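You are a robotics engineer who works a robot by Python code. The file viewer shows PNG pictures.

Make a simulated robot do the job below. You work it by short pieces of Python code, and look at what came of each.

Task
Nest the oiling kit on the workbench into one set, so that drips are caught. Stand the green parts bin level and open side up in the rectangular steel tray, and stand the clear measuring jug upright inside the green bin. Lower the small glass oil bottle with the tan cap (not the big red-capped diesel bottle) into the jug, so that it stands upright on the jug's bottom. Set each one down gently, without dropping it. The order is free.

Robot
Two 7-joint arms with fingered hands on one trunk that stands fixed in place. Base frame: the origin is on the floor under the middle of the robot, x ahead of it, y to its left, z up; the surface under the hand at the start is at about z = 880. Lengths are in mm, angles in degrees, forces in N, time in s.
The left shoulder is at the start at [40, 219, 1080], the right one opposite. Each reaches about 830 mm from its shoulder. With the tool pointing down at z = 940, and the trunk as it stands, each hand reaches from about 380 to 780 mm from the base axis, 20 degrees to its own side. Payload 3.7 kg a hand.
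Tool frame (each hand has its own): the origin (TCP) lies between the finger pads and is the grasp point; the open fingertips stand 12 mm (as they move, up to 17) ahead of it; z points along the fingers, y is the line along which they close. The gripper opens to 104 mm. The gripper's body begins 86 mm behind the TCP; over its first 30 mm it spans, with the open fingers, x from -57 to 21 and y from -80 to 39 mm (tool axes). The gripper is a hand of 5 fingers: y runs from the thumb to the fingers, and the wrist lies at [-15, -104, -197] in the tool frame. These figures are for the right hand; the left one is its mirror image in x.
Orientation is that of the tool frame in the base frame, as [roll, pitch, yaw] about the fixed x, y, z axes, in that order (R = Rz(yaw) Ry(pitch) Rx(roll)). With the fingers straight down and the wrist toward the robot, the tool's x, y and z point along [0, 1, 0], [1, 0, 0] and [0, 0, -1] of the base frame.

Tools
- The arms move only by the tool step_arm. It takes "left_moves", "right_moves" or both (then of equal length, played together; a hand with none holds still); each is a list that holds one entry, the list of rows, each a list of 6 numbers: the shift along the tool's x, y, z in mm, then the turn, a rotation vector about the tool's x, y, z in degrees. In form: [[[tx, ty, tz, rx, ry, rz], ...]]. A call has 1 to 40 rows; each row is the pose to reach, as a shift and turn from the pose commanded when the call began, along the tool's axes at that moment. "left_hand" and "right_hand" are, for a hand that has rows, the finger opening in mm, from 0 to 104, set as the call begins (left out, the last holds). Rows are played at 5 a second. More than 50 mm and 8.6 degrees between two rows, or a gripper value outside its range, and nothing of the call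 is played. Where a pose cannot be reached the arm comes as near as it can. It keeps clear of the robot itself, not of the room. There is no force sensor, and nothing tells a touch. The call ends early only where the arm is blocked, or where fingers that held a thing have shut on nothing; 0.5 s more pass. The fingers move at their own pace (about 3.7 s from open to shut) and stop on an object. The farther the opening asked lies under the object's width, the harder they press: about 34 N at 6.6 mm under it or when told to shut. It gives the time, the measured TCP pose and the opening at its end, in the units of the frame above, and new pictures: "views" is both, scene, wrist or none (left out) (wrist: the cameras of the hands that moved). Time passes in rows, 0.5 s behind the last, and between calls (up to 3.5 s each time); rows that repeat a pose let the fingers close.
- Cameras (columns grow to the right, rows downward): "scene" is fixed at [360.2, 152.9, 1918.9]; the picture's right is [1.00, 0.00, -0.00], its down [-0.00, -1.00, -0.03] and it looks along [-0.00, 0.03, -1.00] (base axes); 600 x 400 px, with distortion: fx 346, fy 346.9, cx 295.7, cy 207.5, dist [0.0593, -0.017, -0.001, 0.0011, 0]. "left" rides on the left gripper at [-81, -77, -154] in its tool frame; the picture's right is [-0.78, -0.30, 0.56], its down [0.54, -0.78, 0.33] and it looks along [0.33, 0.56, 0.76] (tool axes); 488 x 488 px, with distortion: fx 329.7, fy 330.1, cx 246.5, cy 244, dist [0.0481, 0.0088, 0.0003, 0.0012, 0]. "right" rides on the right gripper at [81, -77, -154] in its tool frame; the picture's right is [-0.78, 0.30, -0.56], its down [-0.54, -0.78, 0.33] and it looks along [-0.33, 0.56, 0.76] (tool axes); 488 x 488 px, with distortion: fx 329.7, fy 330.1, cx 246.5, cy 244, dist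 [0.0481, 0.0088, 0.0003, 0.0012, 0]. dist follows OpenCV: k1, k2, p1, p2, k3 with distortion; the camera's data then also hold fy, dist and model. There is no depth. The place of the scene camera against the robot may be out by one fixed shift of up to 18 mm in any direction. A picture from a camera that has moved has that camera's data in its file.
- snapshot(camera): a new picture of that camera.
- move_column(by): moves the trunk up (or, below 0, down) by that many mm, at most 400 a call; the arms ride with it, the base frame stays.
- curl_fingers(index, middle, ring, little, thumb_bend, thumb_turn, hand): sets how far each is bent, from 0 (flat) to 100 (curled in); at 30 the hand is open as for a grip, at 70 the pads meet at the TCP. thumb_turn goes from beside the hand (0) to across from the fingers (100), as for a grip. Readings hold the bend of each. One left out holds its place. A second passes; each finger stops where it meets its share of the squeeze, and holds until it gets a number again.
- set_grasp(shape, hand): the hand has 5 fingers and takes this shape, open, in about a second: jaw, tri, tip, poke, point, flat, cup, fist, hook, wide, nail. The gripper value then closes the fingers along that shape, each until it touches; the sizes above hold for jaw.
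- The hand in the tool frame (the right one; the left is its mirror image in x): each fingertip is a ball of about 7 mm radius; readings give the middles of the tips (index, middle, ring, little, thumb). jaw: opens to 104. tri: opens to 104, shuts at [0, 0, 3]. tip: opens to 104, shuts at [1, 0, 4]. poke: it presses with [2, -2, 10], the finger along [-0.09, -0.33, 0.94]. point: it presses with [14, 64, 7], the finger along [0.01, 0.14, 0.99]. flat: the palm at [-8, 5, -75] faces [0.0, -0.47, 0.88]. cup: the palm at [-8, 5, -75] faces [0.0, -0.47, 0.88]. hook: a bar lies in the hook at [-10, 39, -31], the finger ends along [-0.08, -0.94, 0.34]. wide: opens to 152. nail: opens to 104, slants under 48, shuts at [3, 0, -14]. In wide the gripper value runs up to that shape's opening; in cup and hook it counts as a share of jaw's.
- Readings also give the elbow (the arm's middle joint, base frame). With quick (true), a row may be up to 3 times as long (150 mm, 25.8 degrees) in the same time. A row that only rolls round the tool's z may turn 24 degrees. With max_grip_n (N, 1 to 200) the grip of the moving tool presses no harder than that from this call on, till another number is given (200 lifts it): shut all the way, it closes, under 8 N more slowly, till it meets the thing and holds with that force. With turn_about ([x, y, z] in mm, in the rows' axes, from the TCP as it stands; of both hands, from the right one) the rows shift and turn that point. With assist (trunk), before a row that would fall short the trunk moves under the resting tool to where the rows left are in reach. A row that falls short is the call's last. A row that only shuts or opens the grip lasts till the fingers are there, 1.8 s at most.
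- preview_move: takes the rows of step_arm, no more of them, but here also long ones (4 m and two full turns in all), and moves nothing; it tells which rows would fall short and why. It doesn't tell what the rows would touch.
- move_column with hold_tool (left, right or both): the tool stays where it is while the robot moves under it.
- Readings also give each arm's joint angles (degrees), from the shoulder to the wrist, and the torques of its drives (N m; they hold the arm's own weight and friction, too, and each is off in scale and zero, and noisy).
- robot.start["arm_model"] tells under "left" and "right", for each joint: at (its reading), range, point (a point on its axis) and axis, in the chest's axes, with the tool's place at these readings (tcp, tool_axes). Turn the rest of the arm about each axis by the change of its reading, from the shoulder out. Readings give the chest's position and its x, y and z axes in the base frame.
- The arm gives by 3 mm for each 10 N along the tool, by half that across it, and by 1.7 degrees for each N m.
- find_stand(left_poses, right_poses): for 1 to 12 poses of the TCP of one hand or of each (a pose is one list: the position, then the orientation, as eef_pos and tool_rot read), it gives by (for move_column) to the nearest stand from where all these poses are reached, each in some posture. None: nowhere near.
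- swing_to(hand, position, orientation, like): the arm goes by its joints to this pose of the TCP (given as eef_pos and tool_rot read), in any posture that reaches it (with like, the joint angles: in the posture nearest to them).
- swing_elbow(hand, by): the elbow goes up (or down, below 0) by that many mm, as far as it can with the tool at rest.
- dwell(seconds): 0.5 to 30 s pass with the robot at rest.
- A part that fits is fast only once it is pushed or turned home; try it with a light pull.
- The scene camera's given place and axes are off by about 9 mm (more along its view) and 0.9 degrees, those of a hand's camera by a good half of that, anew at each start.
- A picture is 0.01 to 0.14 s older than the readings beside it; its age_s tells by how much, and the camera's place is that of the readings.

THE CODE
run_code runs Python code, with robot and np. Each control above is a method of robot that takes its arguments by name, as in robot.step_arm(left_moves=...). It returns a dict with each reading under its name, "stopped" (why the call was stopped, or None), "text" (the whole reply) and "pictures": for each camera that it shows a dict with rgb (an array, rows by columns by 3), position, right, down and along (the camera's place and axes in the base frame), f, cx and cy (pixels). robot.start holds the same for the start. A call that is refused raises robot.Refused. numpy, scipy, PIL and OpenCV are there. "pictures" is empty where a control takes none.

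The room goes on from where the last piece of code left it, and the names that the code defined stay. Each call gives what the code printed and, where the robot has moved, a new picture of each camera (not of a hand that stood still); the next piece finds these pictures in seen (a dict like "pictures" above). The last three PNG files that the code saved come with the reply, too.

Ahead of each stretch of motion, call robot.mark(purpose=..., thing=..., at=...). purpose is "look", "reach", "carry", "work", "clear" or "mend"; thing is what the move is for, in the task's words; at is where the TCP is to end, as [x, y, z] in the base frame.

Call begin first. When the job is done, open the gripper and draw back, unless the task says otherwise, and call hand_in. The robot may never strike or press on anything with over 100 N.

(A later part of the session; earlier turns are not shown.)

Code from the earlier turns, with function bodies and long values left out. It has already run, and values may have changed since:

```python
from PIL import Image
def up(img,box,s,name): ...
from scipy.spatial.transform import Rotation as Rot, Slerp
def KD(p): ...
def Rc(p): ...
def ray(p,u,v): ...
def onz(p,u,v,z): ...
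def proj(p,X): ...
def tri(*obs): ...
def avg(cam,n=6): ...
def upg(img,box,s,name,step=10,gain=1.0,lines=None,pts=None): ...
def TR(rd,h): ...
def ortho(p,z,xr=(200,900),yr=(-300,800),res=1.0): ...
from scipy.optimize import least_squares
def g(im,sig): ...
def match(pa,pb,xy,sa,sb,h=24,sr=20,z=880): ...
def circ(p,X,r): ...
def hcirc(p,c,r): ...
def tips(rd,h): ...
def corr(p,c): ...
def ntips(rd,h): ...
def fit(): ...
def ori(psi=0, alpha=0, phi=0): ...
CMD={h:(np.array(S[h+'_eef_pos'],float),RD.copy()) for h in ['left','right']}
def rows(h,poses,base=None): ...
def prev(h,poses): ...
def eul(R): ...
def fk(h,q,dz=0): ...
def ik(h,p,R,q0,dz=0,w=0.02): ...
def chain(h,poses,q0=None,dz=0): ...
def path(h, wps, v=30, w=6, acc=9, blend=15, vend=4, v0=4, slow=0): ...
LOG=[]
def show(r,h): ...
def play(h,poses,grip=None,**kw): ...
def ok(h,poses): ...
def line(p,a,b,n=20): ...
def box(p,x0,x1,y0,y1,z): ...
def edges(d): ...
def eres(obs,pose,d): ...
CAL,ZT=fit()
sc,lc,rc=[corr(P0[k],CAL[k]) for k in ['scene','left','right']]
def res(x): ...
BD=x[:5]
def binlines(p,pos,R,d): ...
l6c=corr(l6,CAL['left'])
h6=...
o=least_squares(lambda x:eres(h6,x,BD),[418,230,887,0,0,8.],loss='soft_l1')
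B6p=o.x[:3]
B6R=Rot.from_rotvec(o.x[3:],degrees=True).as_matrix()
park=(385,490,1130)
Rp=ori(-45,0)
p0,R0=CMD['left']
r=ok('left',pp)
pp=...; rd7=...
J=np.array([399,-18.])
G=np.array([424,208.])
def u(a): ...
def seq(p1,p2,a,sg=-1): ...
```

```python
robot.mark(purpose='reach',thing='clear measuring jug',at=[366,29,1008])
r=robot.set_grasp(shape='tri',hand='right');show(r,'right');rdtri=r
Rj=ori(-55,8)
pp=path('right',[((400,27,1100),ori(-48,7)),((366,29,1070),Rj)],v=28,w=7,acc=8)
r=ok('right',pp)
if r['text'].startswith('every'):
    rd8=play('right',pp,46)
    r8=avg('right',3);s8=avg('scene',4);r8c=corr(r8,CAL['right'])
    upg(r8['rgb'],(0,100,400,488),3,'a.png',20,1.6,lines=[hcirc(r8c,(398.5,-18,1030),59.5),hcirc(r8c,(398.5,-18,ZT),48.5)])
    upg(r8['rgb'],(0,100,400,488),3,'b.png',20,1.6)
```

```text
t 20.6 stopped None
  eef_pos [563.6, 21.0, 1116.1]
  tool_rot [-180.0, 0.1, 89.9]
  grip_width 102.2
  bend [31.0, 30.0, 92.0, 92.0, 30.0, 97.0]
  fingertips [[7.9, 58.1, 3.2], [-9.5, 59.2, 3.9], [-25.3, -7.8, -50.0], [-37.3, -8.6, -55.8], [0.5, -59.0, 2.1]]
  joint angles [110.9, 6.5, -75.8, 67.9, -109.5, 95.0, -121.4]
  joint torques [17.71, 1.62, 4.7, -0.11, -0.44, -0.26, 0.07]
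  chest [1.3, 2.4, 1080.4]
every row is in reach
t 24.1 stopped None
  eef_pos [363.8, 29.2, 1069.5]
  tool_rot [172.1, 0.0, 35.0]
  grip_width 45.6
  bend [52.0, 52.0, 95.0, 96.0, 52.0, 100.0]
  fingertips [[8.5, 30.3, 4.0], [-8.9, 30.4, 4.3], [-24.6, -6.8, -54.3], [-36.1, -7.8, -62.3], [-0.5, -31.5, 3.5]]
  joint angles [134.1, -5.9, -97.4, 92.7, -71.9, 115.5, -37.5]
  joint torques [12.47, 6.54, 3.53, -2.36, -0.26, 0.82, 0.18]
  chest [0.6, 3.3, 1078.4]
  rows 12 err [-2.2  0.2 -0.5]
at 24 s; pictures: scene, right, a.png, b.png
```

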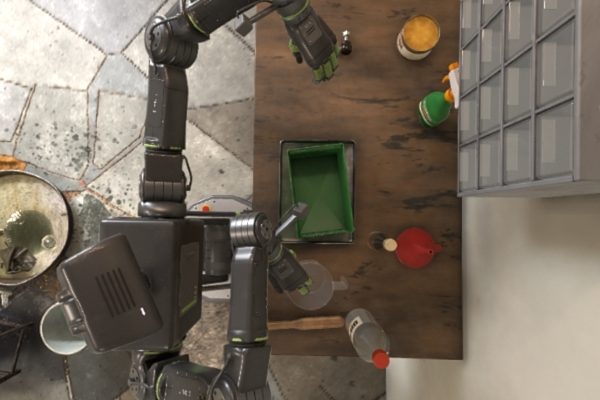

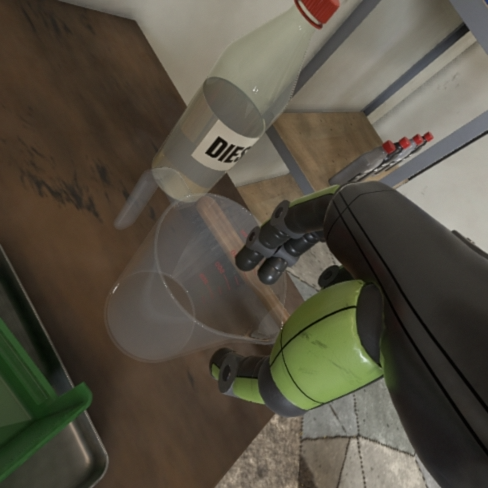

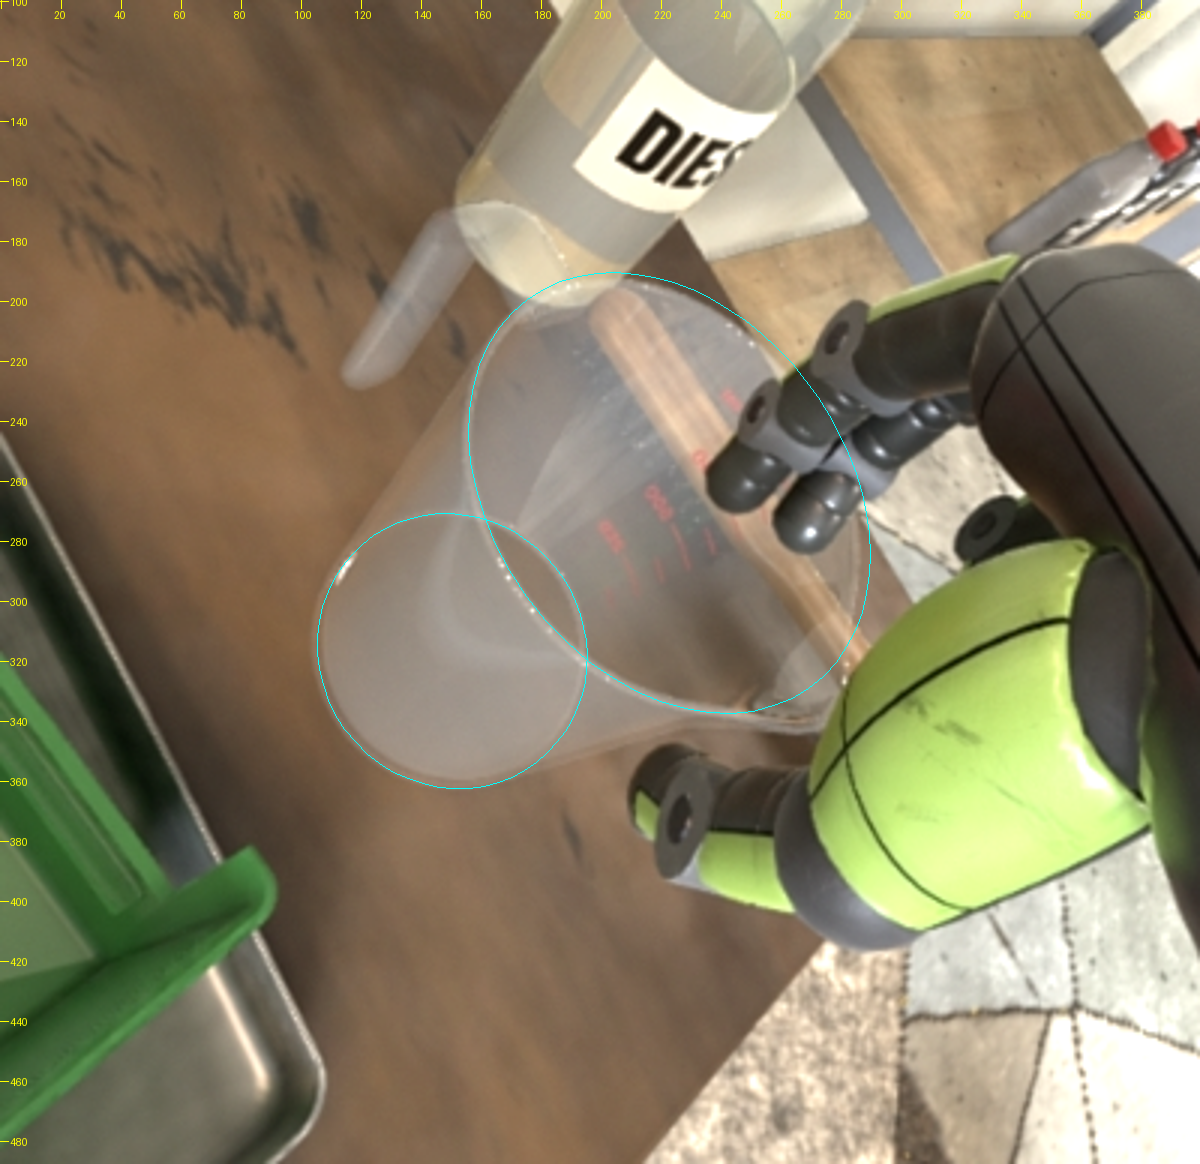

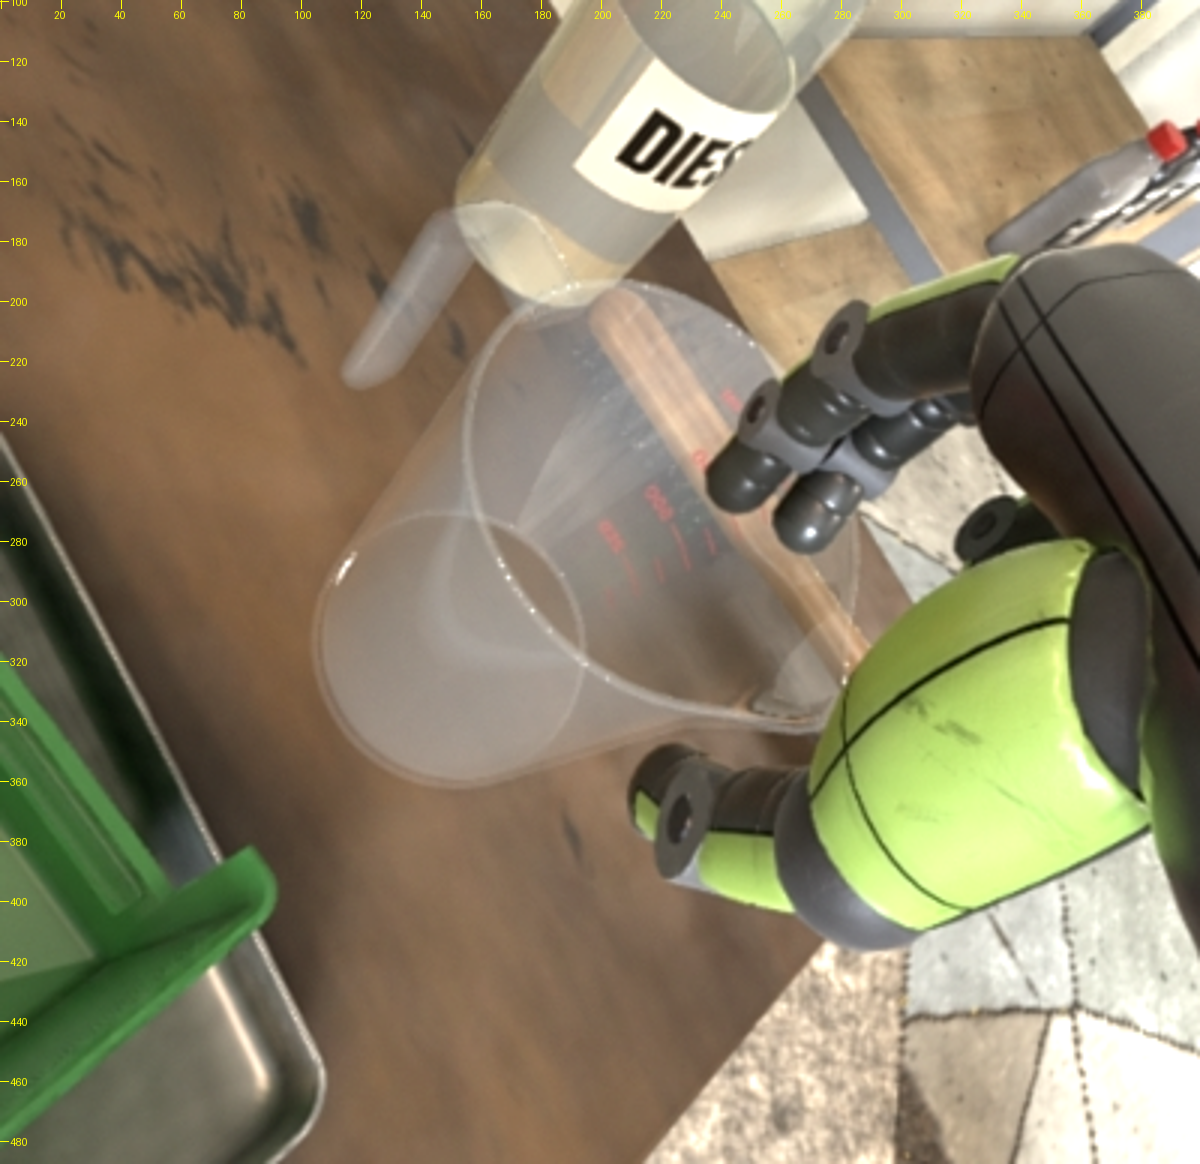

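```python
p,R=TR(rd8,'right')
for nm,uv in [('ring hub',(328,274)),('ring sil',(318,281))]:
    o_,d=ray(r8c,*uv);o_=R.T@(o_-p);d=R.T@d
    print(nm,[(o_+d*(x-o_[0])/d[0]).round().tolist() for x in (-12,-16,-20,-25)])
def cres(p,pts,c,R,r):
    t=np.linspace(0,2*np.pi,721);C=proj(p,c+r*(np.outer(np.cos(t),R[:,0])+np.outer(np.sin(t),R[:,1])));out=[]
    for q in pts:
        i=min(np.argmin(((C-q)**2).sum(1)),719);e=C[i+1]-C[i];e/=np.linalg.norm(e);w=np.array(q)-C[i];out.append(e[0]*w[1]-e[1]*w[0])
    return np.array(out)
rimR=[(155,246),(160,271),(169,292),(183,310),(202,326),(220,334),(162,218),(175,202),(195,194),(215,195),(245,208),(285,290),(283,305)]
botR=[(103.5,313),(110,340),(128,357),(152,362.5),(110,290),(148,269.5),(180,281),(194.5,312)]
rimS=[(310,262.7),(310,309.5),(332.3,280),(325,268.5),(294,303),(322,305.5)]
botS=[(308.3,259.3),(308.3,292.7),(291.7,276),(324.8,276)]
I3=np.eye(3)
def res(x):
    b=np.array([x[0],x[1],x[5]]);t=np.array([x[0],x[1],x[2]])
    return np.r_[cres(r8c,rimR,t,I3,x[3]),cres(r8c,botR,b,I3,x[4]),2*cres(sc,rimS,t,I3,x[3]),2*cres(sc,botS,b,I3,x[4]),(x[5]-ZT-1)/2]
o=least_squares(res,[398,-18,1030,59,48,ZT],diff_step=1e-4);print(o.x.round(1),o.fun.round(1));JX=o.x
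for q in [(220,334),(235,338),(250,341),(268,342)]:
    v=onz(r8c,*q,JX[2])[:2]-JX[:2];print(q,np.linalg.norm(v).round(1),np.degrees(np.arctan2(v[1],v[0])).round())
print('handle tip',tri((r8c,120,226),(rc,130,435)),'handle knee',tri((r8c,153,174),(rc,178,444)))
print('diesel cap',tri((r8c,322,3),(sc,381.5,359.5)))
upg(s8['rgb'],(265,215,445,385),6,'c.png',10,1.7)
```

```text
ring hub [[-12.0, 16.0, -47.0], [-16.0, 20.0, -43.0], [-20.0, 24.0, -38.0], [-25.0, 29.0, -32.0]]
ring sil [[-12.0, 14.0, -41.0], [-16.0, 17.0, -36.0], [-20.0, 21.0, -31.0], [-25.0, 26.0, -25.0]]
[ 398.7  -18.5 1026.2   58.6   49.8  884.2] [ 0.3 -0.5  0.2  0.   0.5  0.3 -0.5  0.1  0.1 -0.1  0.5 -0.7  0.3  0.5
  1.   0.2 -1.   0.8  0.2  1.1 -1.  -1.   0.9 -0.2 -0.9  0.8 -0.4 -0.6
 -1.  -0.4 -1.  -1.1]
(220, 334) 58.8 136.0
(235, 338) 59.6 148.0
(250, 341) 62.3 160.0
(268, 342) 67.5 174.0
handle tip (array([490.9, -12.7, 917.4]), [1.7, 1.7]) handle knee (array([497.2, -22.6, 995.5]), [1.4, 1.4])
diesel cap (array([ 548.8, -151.8, 1142.3]), [2.5, 2.5])
at 24 s; pictures: c.png
```

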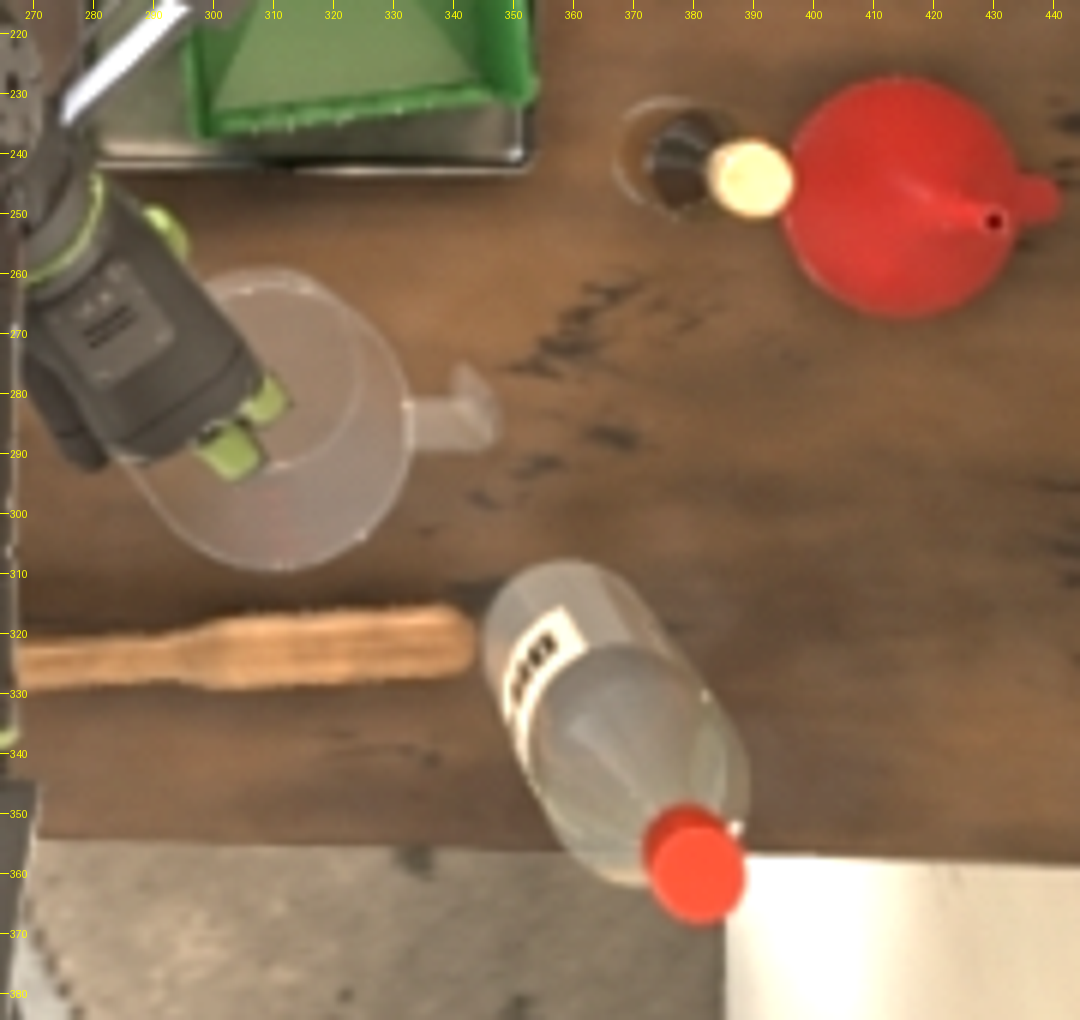

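```python
pg=np.array([366.6,28.2,1005])
pp=path('right',[(pg,Rj)],v=20,acc=7)
r=ok('right',pp+[(pg+[0,0,30],Rj),(pg+[-10,-10,100],ori(-40,10)),(pg+[-20,0,160],ori(-25,12)),((375,110,1165),ori(20,12)),((390,162,1165),ori(53,12)),((390,162,1010),ori(53,12))])
if r['text'].startswith('every'):
    r=play('right',pp,30,views='wrist');r9=r['pictures']['right']
    upg(r9['rgb'],(60,100,400,440),3,'a.png',20,1.6)
    rd10=play('right',[CMD['right']],0,max_grip_n=25)
    r10=avg('right',3);r10c=corr(r10,CAL['right'])
    upg(r10['rgb'],(60,100,400,440),3,'b.png',20,1.6,lines=[hcirc(r10c,JX[:3],JX[3]),hcirc(r10c,(*JX[:2],JX[5]),JX[4])])
```

```text
every row is in reach
t 25.7 stopped None
  eef_pos [365.8, 26.0, 1004.6]
  tool_rot [172.1, -0.1, 35.2]
  grip_width 29.9
  bend [58.0, 58.0, 95.0, 96.0, 59.0, 100.0]
  fingertips [[8.4, 22.1, 4.2], [-9.1, 21.7, 4.3], [-24.6, -6.8, -54.3], [-36.1, -7.8, -62.3], [-0.9, -23.3, 3.2]]
  joint angles [126.4, -6.9, -99.9, 98.6, -76.2, 112.5, -29.4]
  joint torques [13.45, 5.92, 3.76, -2.27, -0.16, 0.97, 0.1]
  chest [0.9, 3.3, 1078.4]
  rows 6 err [-0.8 -2.2 -0.4]
t 27.4 stopped None
  eef_pos [365.7, 26.1, 1004.8]
  tool_rot [172.1, -0.1, 35.1]
  grip_width 0.0
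  bend [71.0, 71.0, 96.0, 97.0, 70.0, 100.0]
  fingertips [[7.8, 2.7, 4.0], [-8.5, 2.0, 3.0], [-24.5, -6.1, -56.4], [-37.4, -8.1, -63.2], [0.5, -5.1, 2.4]]
  joint angles [126.4, -6.9, -99.9, 98.5, -76.2, 112.5, -29.4]
  joint torques [12.88, 5.06, 3.77, -2.2, -0.2, 0.9, 0.09]
  chest [0.8, 3.4, 1078.4]
  rows 1 err [-0.9 -2.1 -0.2]
at 27 s; pictures: scene, right, a.png, b.png
```

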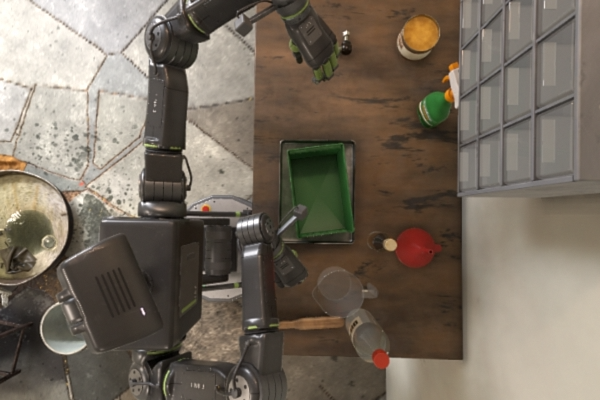

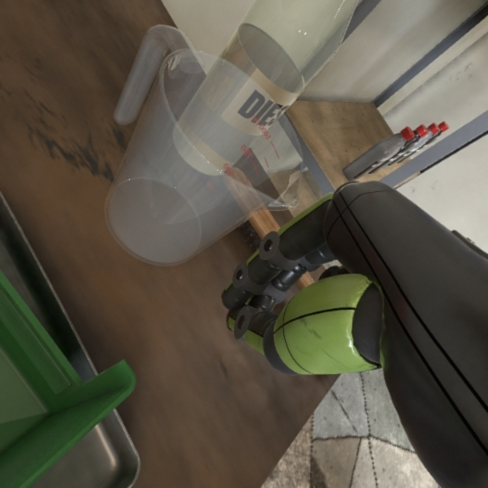

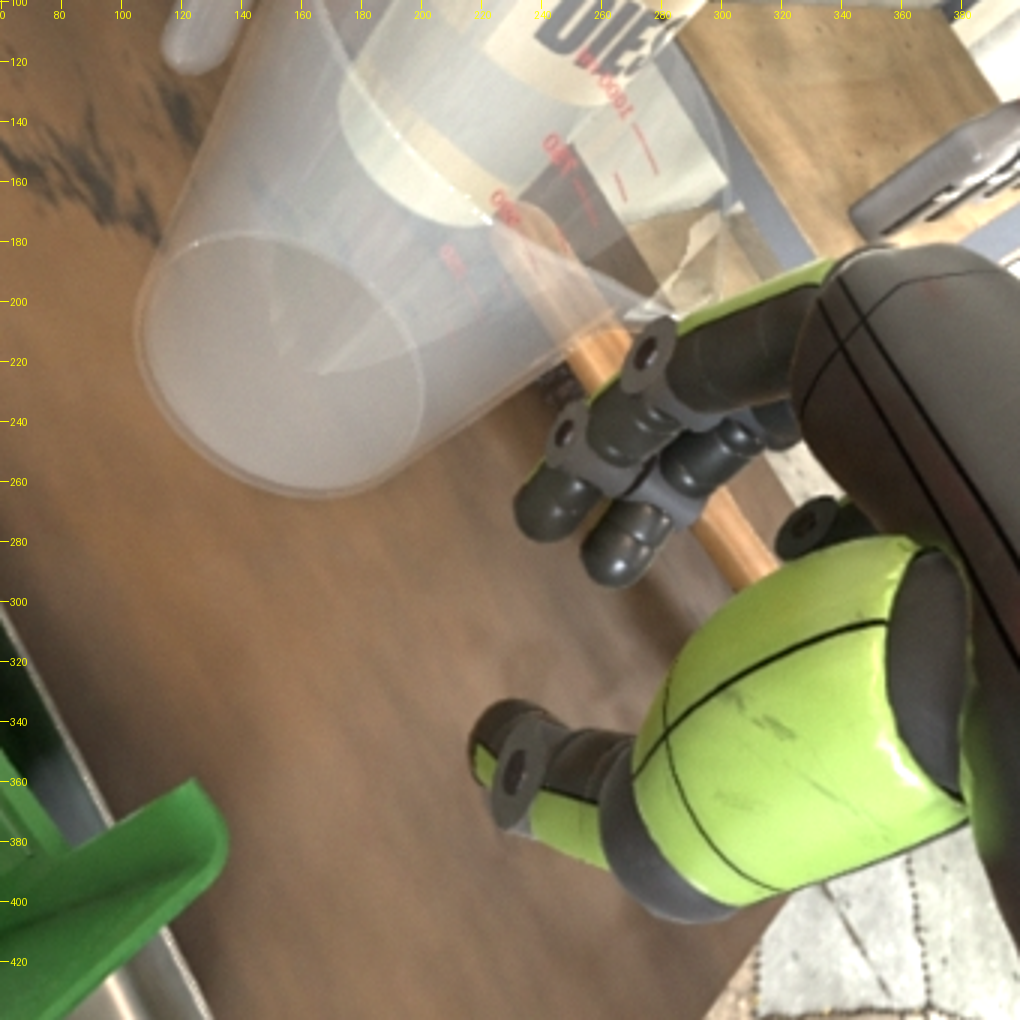

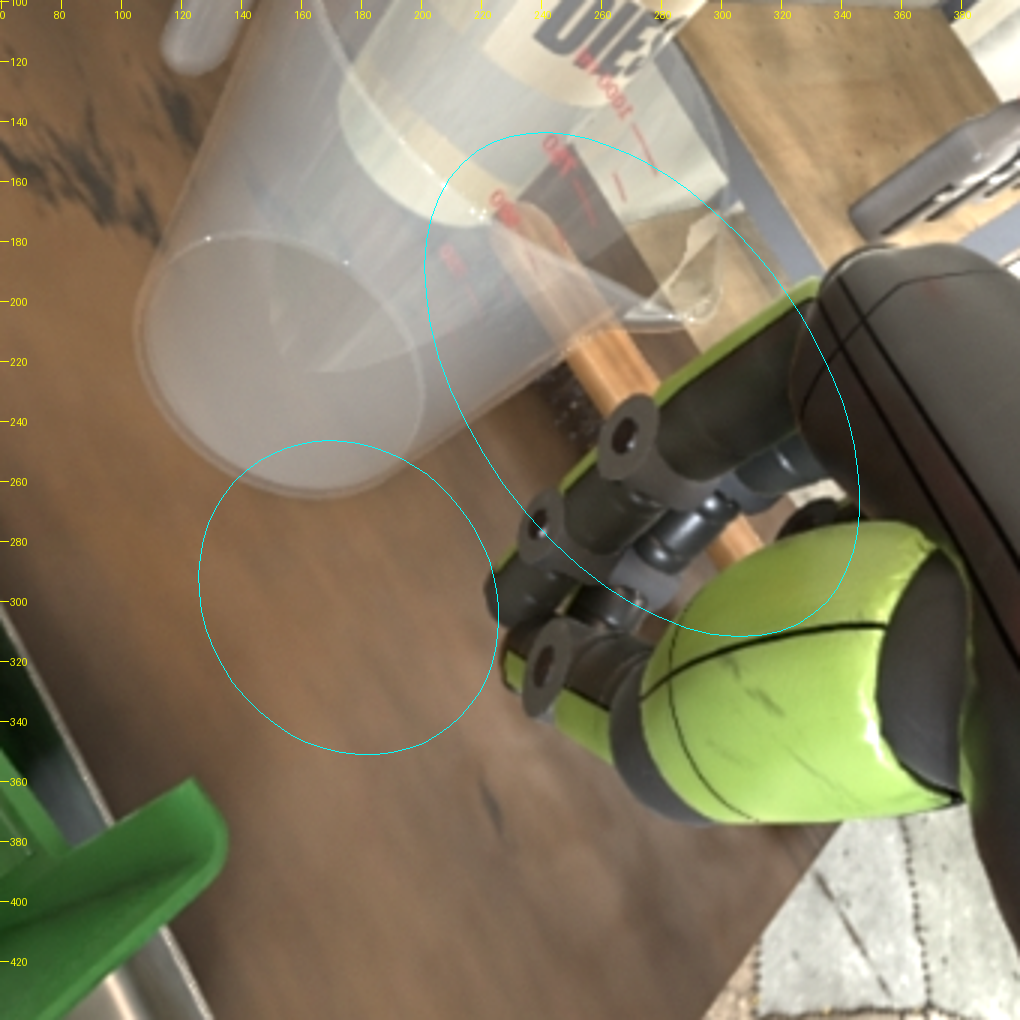

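```python
s10=avg('scene',4)
Image.fromarray(np.hstack([np.array(Image.fromarray(np.clip(q['rgb'][215:385,240:445]*1.7,0,255).astype(np.uint8)).resize((820,680),Image.BICUBIC)) for q in (s8,s10)])).save('c.png')
p,R=TR(rd10,'right');r9c=corr(r9,CAL['right'])
L=[circ(r9c,R@np.array(q,float)+p,8) for q in [(-25,10,-20),(-25,0,-25),(-25,-10,-25),(-37,8,-25),(-24.6,-6.8,-54),(-25,21,-42)]]
upg(r9['rgb'],(200,200,400,400),6,'a.png',20,1.8,lines=L)
upg(r10['rgb'],(80,10,330,280),5,'b.png',20,1.5)
print(LOG[-2]['text'])
```

```text
t: 25.7
left_eef_pos: [385.7, 490.3, 1130.3]
left_tool_rot: [180.0, 0.0, 45.2]
left_grip_width: 41.8
left_shape: jaw
left_bend: [55.0, 55.0, 55.0, 55.0, 53.0, 100.0]
left_fingertips: [[-5.9, 26.7, 3.4], [11.1, 27.7, 2.8], [27.1, 27.1, 0.3], [41.9, 29.9, -12.1], [0.5, -29.1, 3.0]]
left_joint angles: [-21.3, 104.0, 54.7, 72.9, 122.6, -98.6, -40.6]
left_joint torques: [11.09, 11.3, 5.13, 0.25, 0.37, 0.07, 0.0]
left_elbow: [85.7, 524.4, 1163.1]
right_eef_pos: [365.8, 26.0, 1004.6]
right_tool_rot: [172.1, -0.1, 35.2]
right_grip_width: 29.9
right_shape: tri
right_bend: [58.0, 58.0, 95.0, 96.0, 59.0, 100.0]
right_fingertips: [[8.4, 22.1, 4.2], [-9.1, 21.7, 4.3], [-24.6, -6.8, -54.3], [-36.1, -7.8, -62.3], [-0.9, -23.3, 3.2]]
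right_joint angles: [126.4, -6.9, -99.9, 98.6, -76.2, 112.5, -29.4]
right_joint torques: [13.45, 5.92, 3.76, -2.27, -0.16, 0.97, 0.1]
right_elbow: [294.3, -162.6, 1262.0]
right joints allow a turn about the tool's z of: [250.0, -130.0]
trunk travel left (down, up): [-317.0, 154.0]
chest position: [0.9, 3.3, 1078.4]
chest axes: [[1.0, 0.0, -0.0009], [0.0, 1.0, -0.0028], [0.0009, 0.0028, 1.0]]
at 27 s; pictures: c.png, a.png, b.png
```

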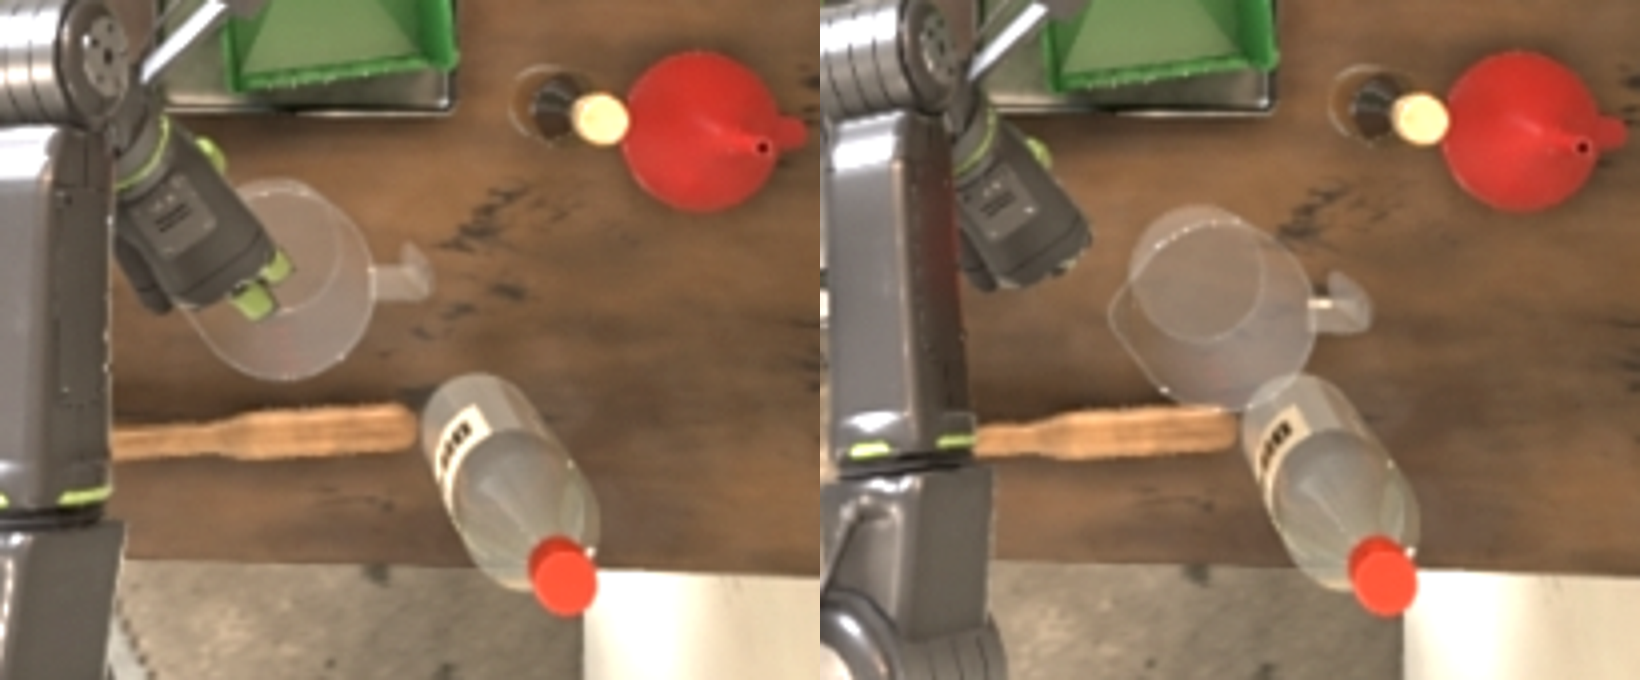

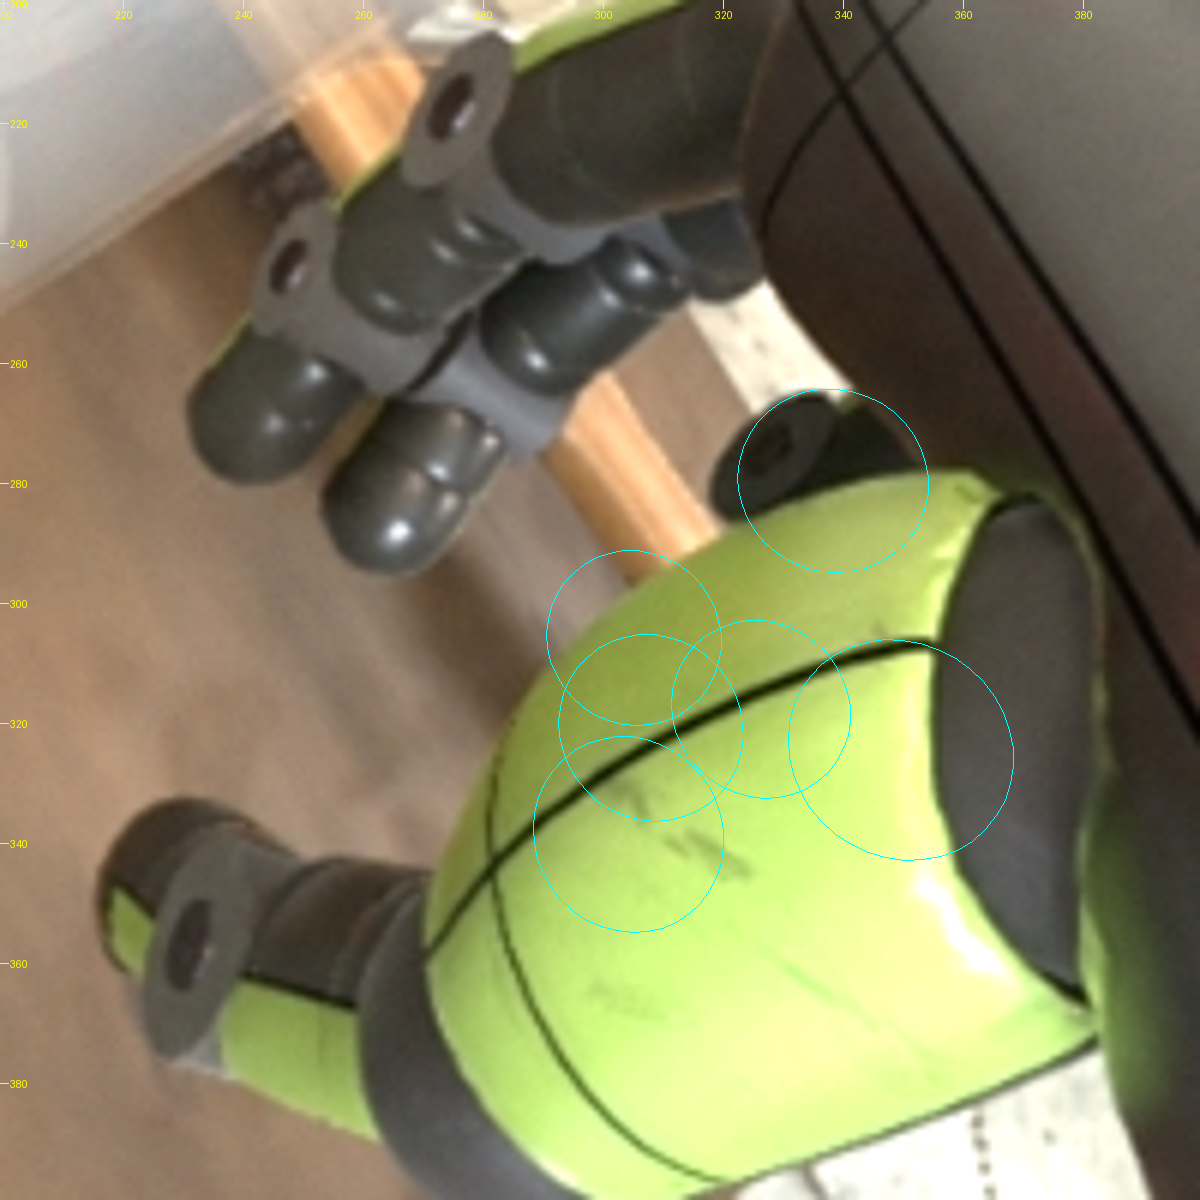

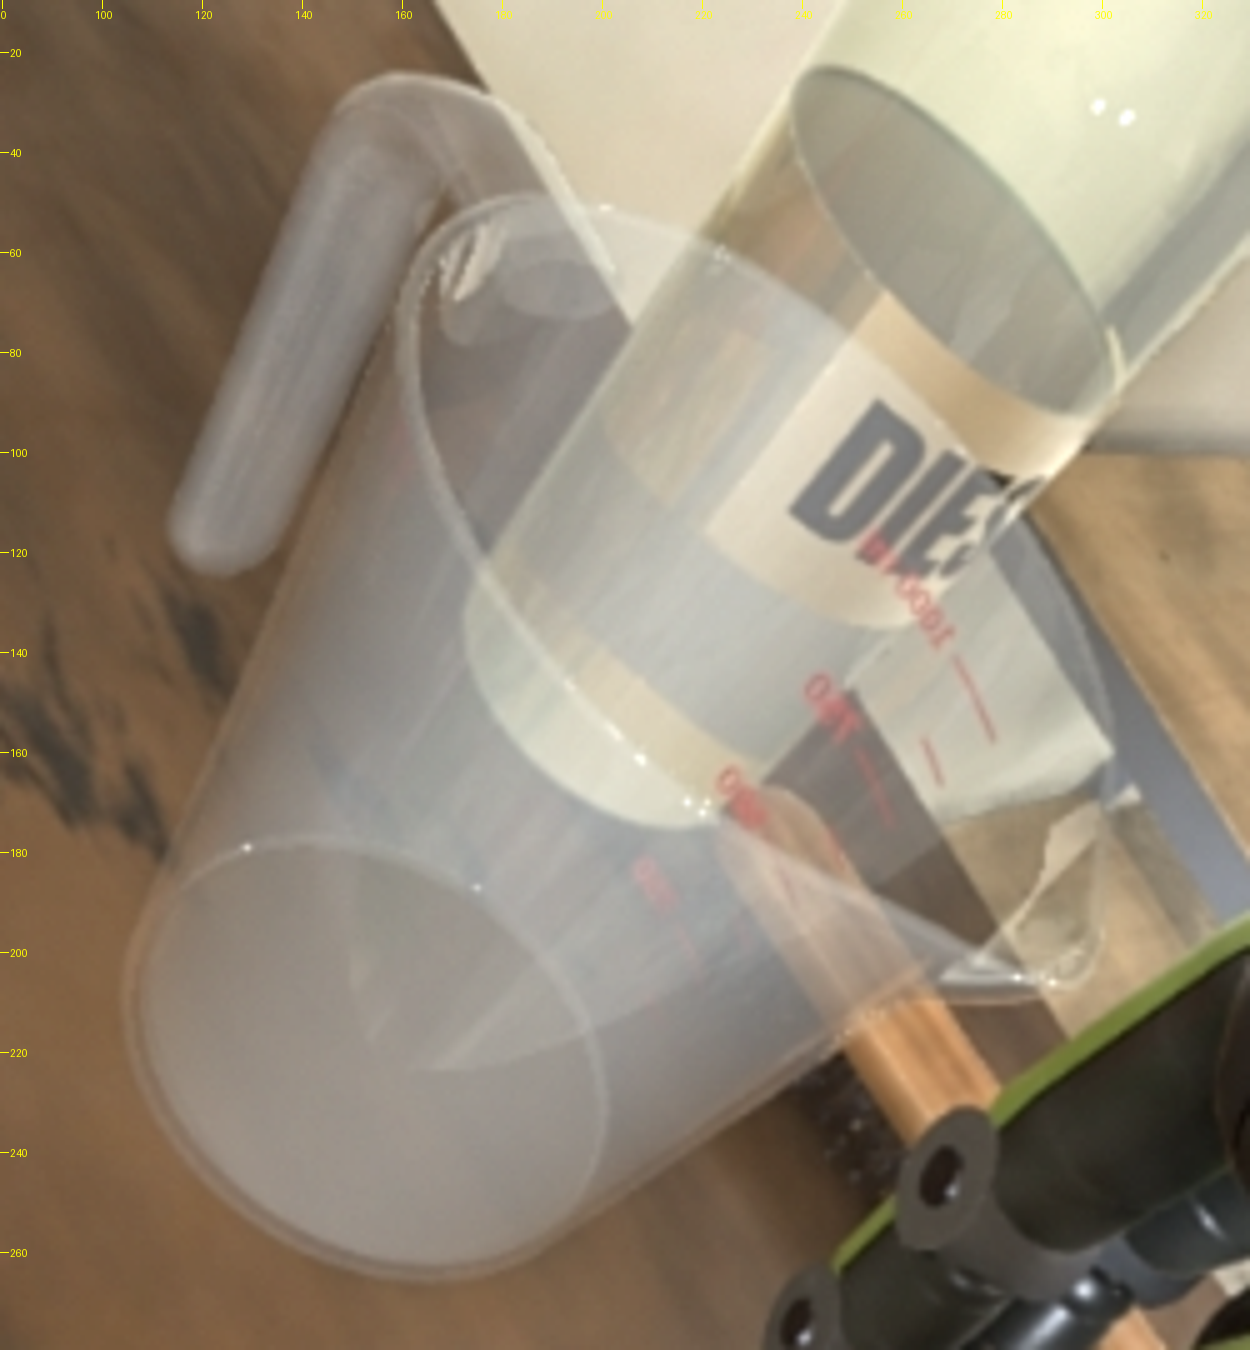

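```python
rimR=[(160.5,77),(166,103),(178,128),(193,146),(207.5,161),(220,171),(167,60),(185,49.5),(203,52.5),(224,61),(246,76),(290,122),(299,145)]
botR=[(103.5,211),(112,238),(135,259),(165,265.5),(109,190),(142,176),(175,186),(201,230)]
rimS=[(343,270.3),(346,317),(362.5,292),(326,276)]
def res(x):
    b=np.array([x[0],x[1],x[2]-142]);t=np.array([x[0],x[1],x[2]])
    return np.r_[cres(r10c,rimR,t,I3,JX[3]),cres(r10c,botR,b,I3,JX[4]),(x[2]-1026.5)/1.]
o=least_squares(res,[469,-39,1026.],diff_step=1e-4);print(o.x.round(1),o.fun.round(1));J2=o.x
upg(s10['rgb'],(290,250,400,340),10,'c.png',10,1.7,lines=[hcirc(sc,J2,JX[3]),hcirc(sc,J2-[0,0,142],JX[4])])
for q,z in [((311.5,294),1026),((377.5,293),1005)]:
    v=onz(sc,*q,z)[:2]-J2[:2];print(np.linalg.norm(v).round(1),np.degrees(np.arctan2(v[1],v[0])).round())
```

```text
[ 475.4  -37.6 1026.6] [-0.4 -0.7  0.4 -0.4 -0.1 -0.1 -1.4  0.4 -0.6 -0.6 -1.1  1.4  0.   0.7
  1.4  1.3 -0.9  1.4  1.   1.8 -0.9  0.1]
72.6 -178.0
98.4 -0.0
at 27 s; pictures: c.png
```

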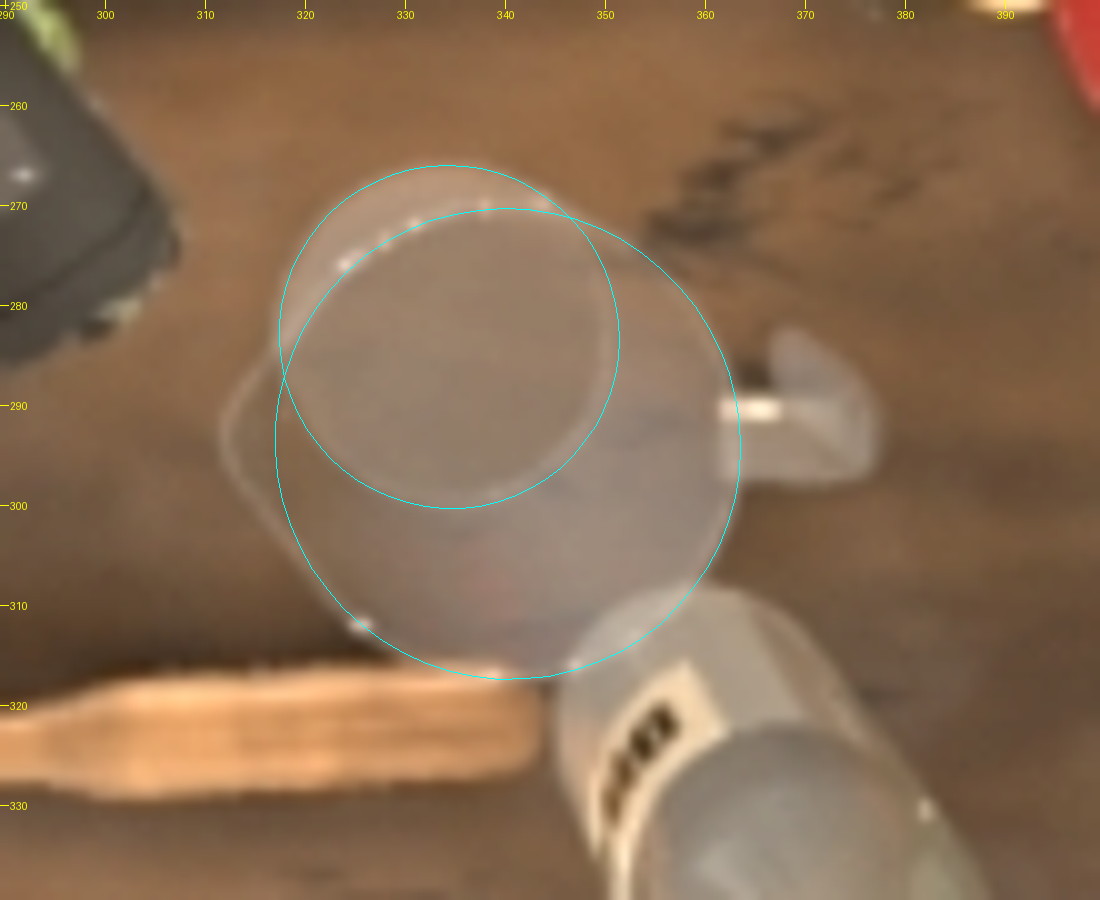

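```python
pg=np.array([443.2,9.8,1009.5])
pp=path('right',[((375,28,1058),Rj),((pg[0],pg[1],1066),Rj),((pg[0],pg[1],1048),Rj)],v=18,acc=6,blend=10)
r=ok('right',pp+[(pg,Rj)])
if r['text'].startswith('every'):
    robot.mark(purpose='mend',thing='clear measuring jug',at=[443,10,1010])
    rd11=play('right',pp,44)
    r11=avg('right',3);r11c=corr(r11,CAL['right'])
    upg(r11['rgb'],(60,100,400,440),3,'a.png',20,1.6,lines=[hcirc(r11c,J2,JX[3]),hcirc(r11c,J2-[0,0,142],JX[4])])
```

```text
every row is in reach
t 29.9 stopped None
  eef_pos [441.9, 8.3, 1048.4]
  tool_rot [172.1, -0.1, 35.2]
  grip_width 42.7
  bend [53.0, 53.0, 95.0, 96.0, 54.0, 100.0]
  fingertips [[8.6, 28.7, 3.9], [-9.1, 28.2, 4.9], [-25.6, -7.2, -55.1], [-35.8, -8.2, -62.0], [0.1, -28.9, 3.2]]
  joint angles [125.1, -2.7, -100.6, 86.0, -85.4, 114.6, -47.2]
  joint torques [14.77, 4.98, 4.02, -2.2, -0.46, 0.59, 0.17]
  chest [1.4, 3.1, 1078.6]
  rows 10 err [-1.3 -1.5  0.4]
at 30 s; pictures: scene, right, a.png
```

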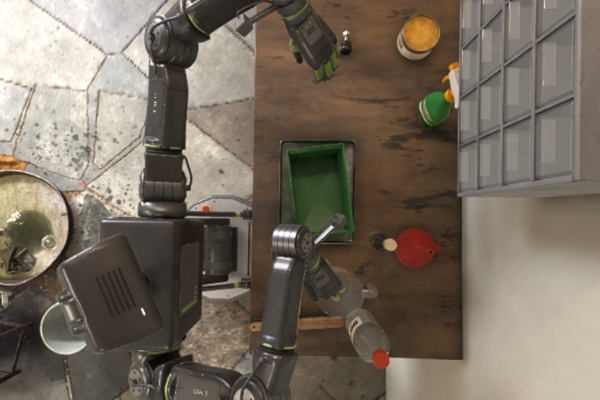

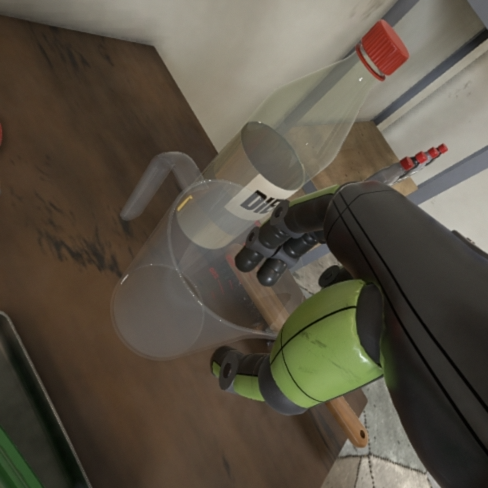

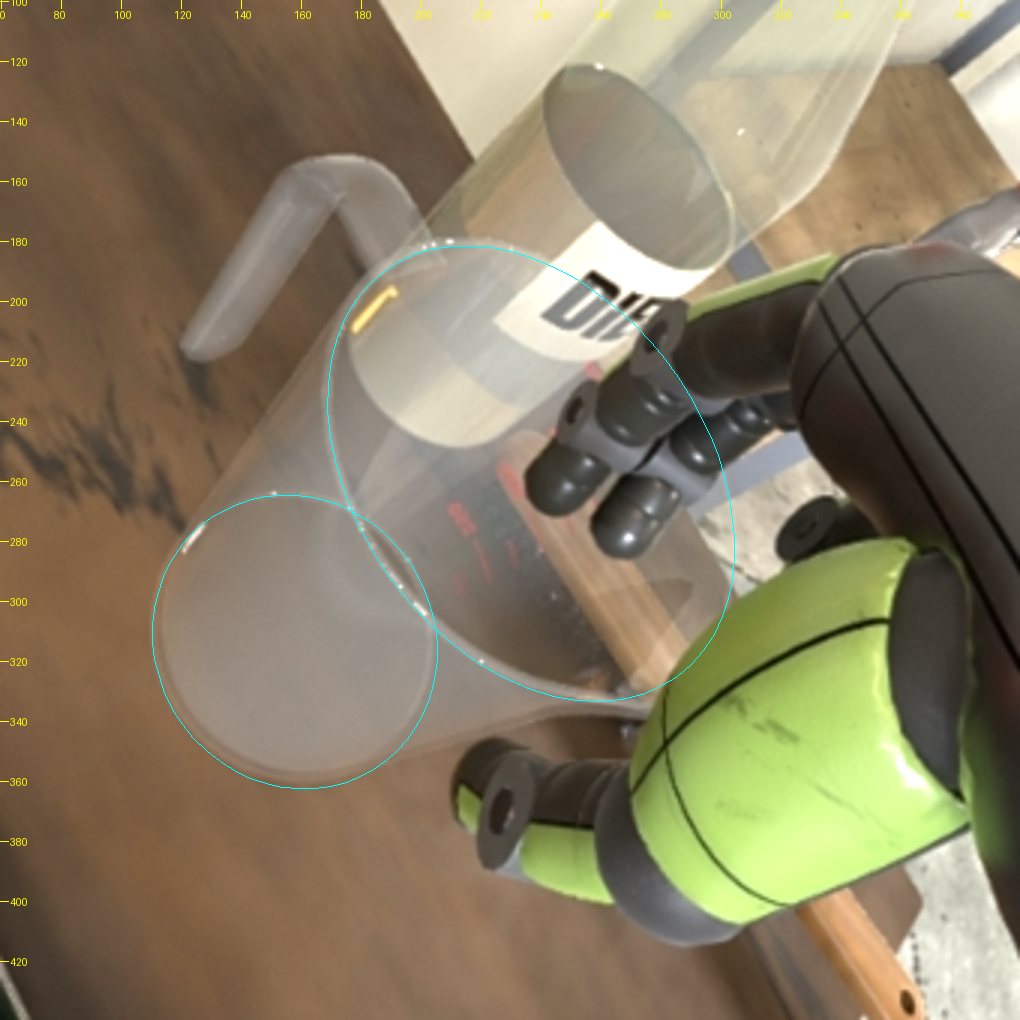

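```python
rd12=play('right',path('right',[((pg[0],pg[1],1019),Rj)],v=8,acc=4))
r12=avg('right',3);r12c=corr(r12,CAL['right'])
upg(r12['rgb'],(60,100,400,440),3,'a.png',20,1.6,lines=[hcirc(r12c,J2,JX[3]),hcirc(r12c,J2-[0,0,142],JX[4])])
```

```text
t 31.1 stopped None
  eef_pos [443.5, 8.3, 1019.0]
  tool_rot [172.1, 0.0, 35.1]
  grip_width 42.7
  bend [53.0, 53.0, 95.0, 96.0, 54.0, 100.0]
  fingertips [[8.6, 28.7, 3.9], [-9.1, 28.2, 4.9], [-25.6, -7.2, -55.1], [-35.8, -8.2, -62.0], [0.1, -28.9, 3.2]]
  joint angles [122.5, -3.1, -102.3, 88.0, -86.6, 112.7, -44.1]
  joint torques [14.43, 4.18, 4.07, -1.88, -0.38, 0.69, 0.15]
  chest [1.4, 3.1, 1078.6]
  rows 5 err [ 0.3 -1.5  0. ]
at 31 s; pictures: scene, right, a.png
```

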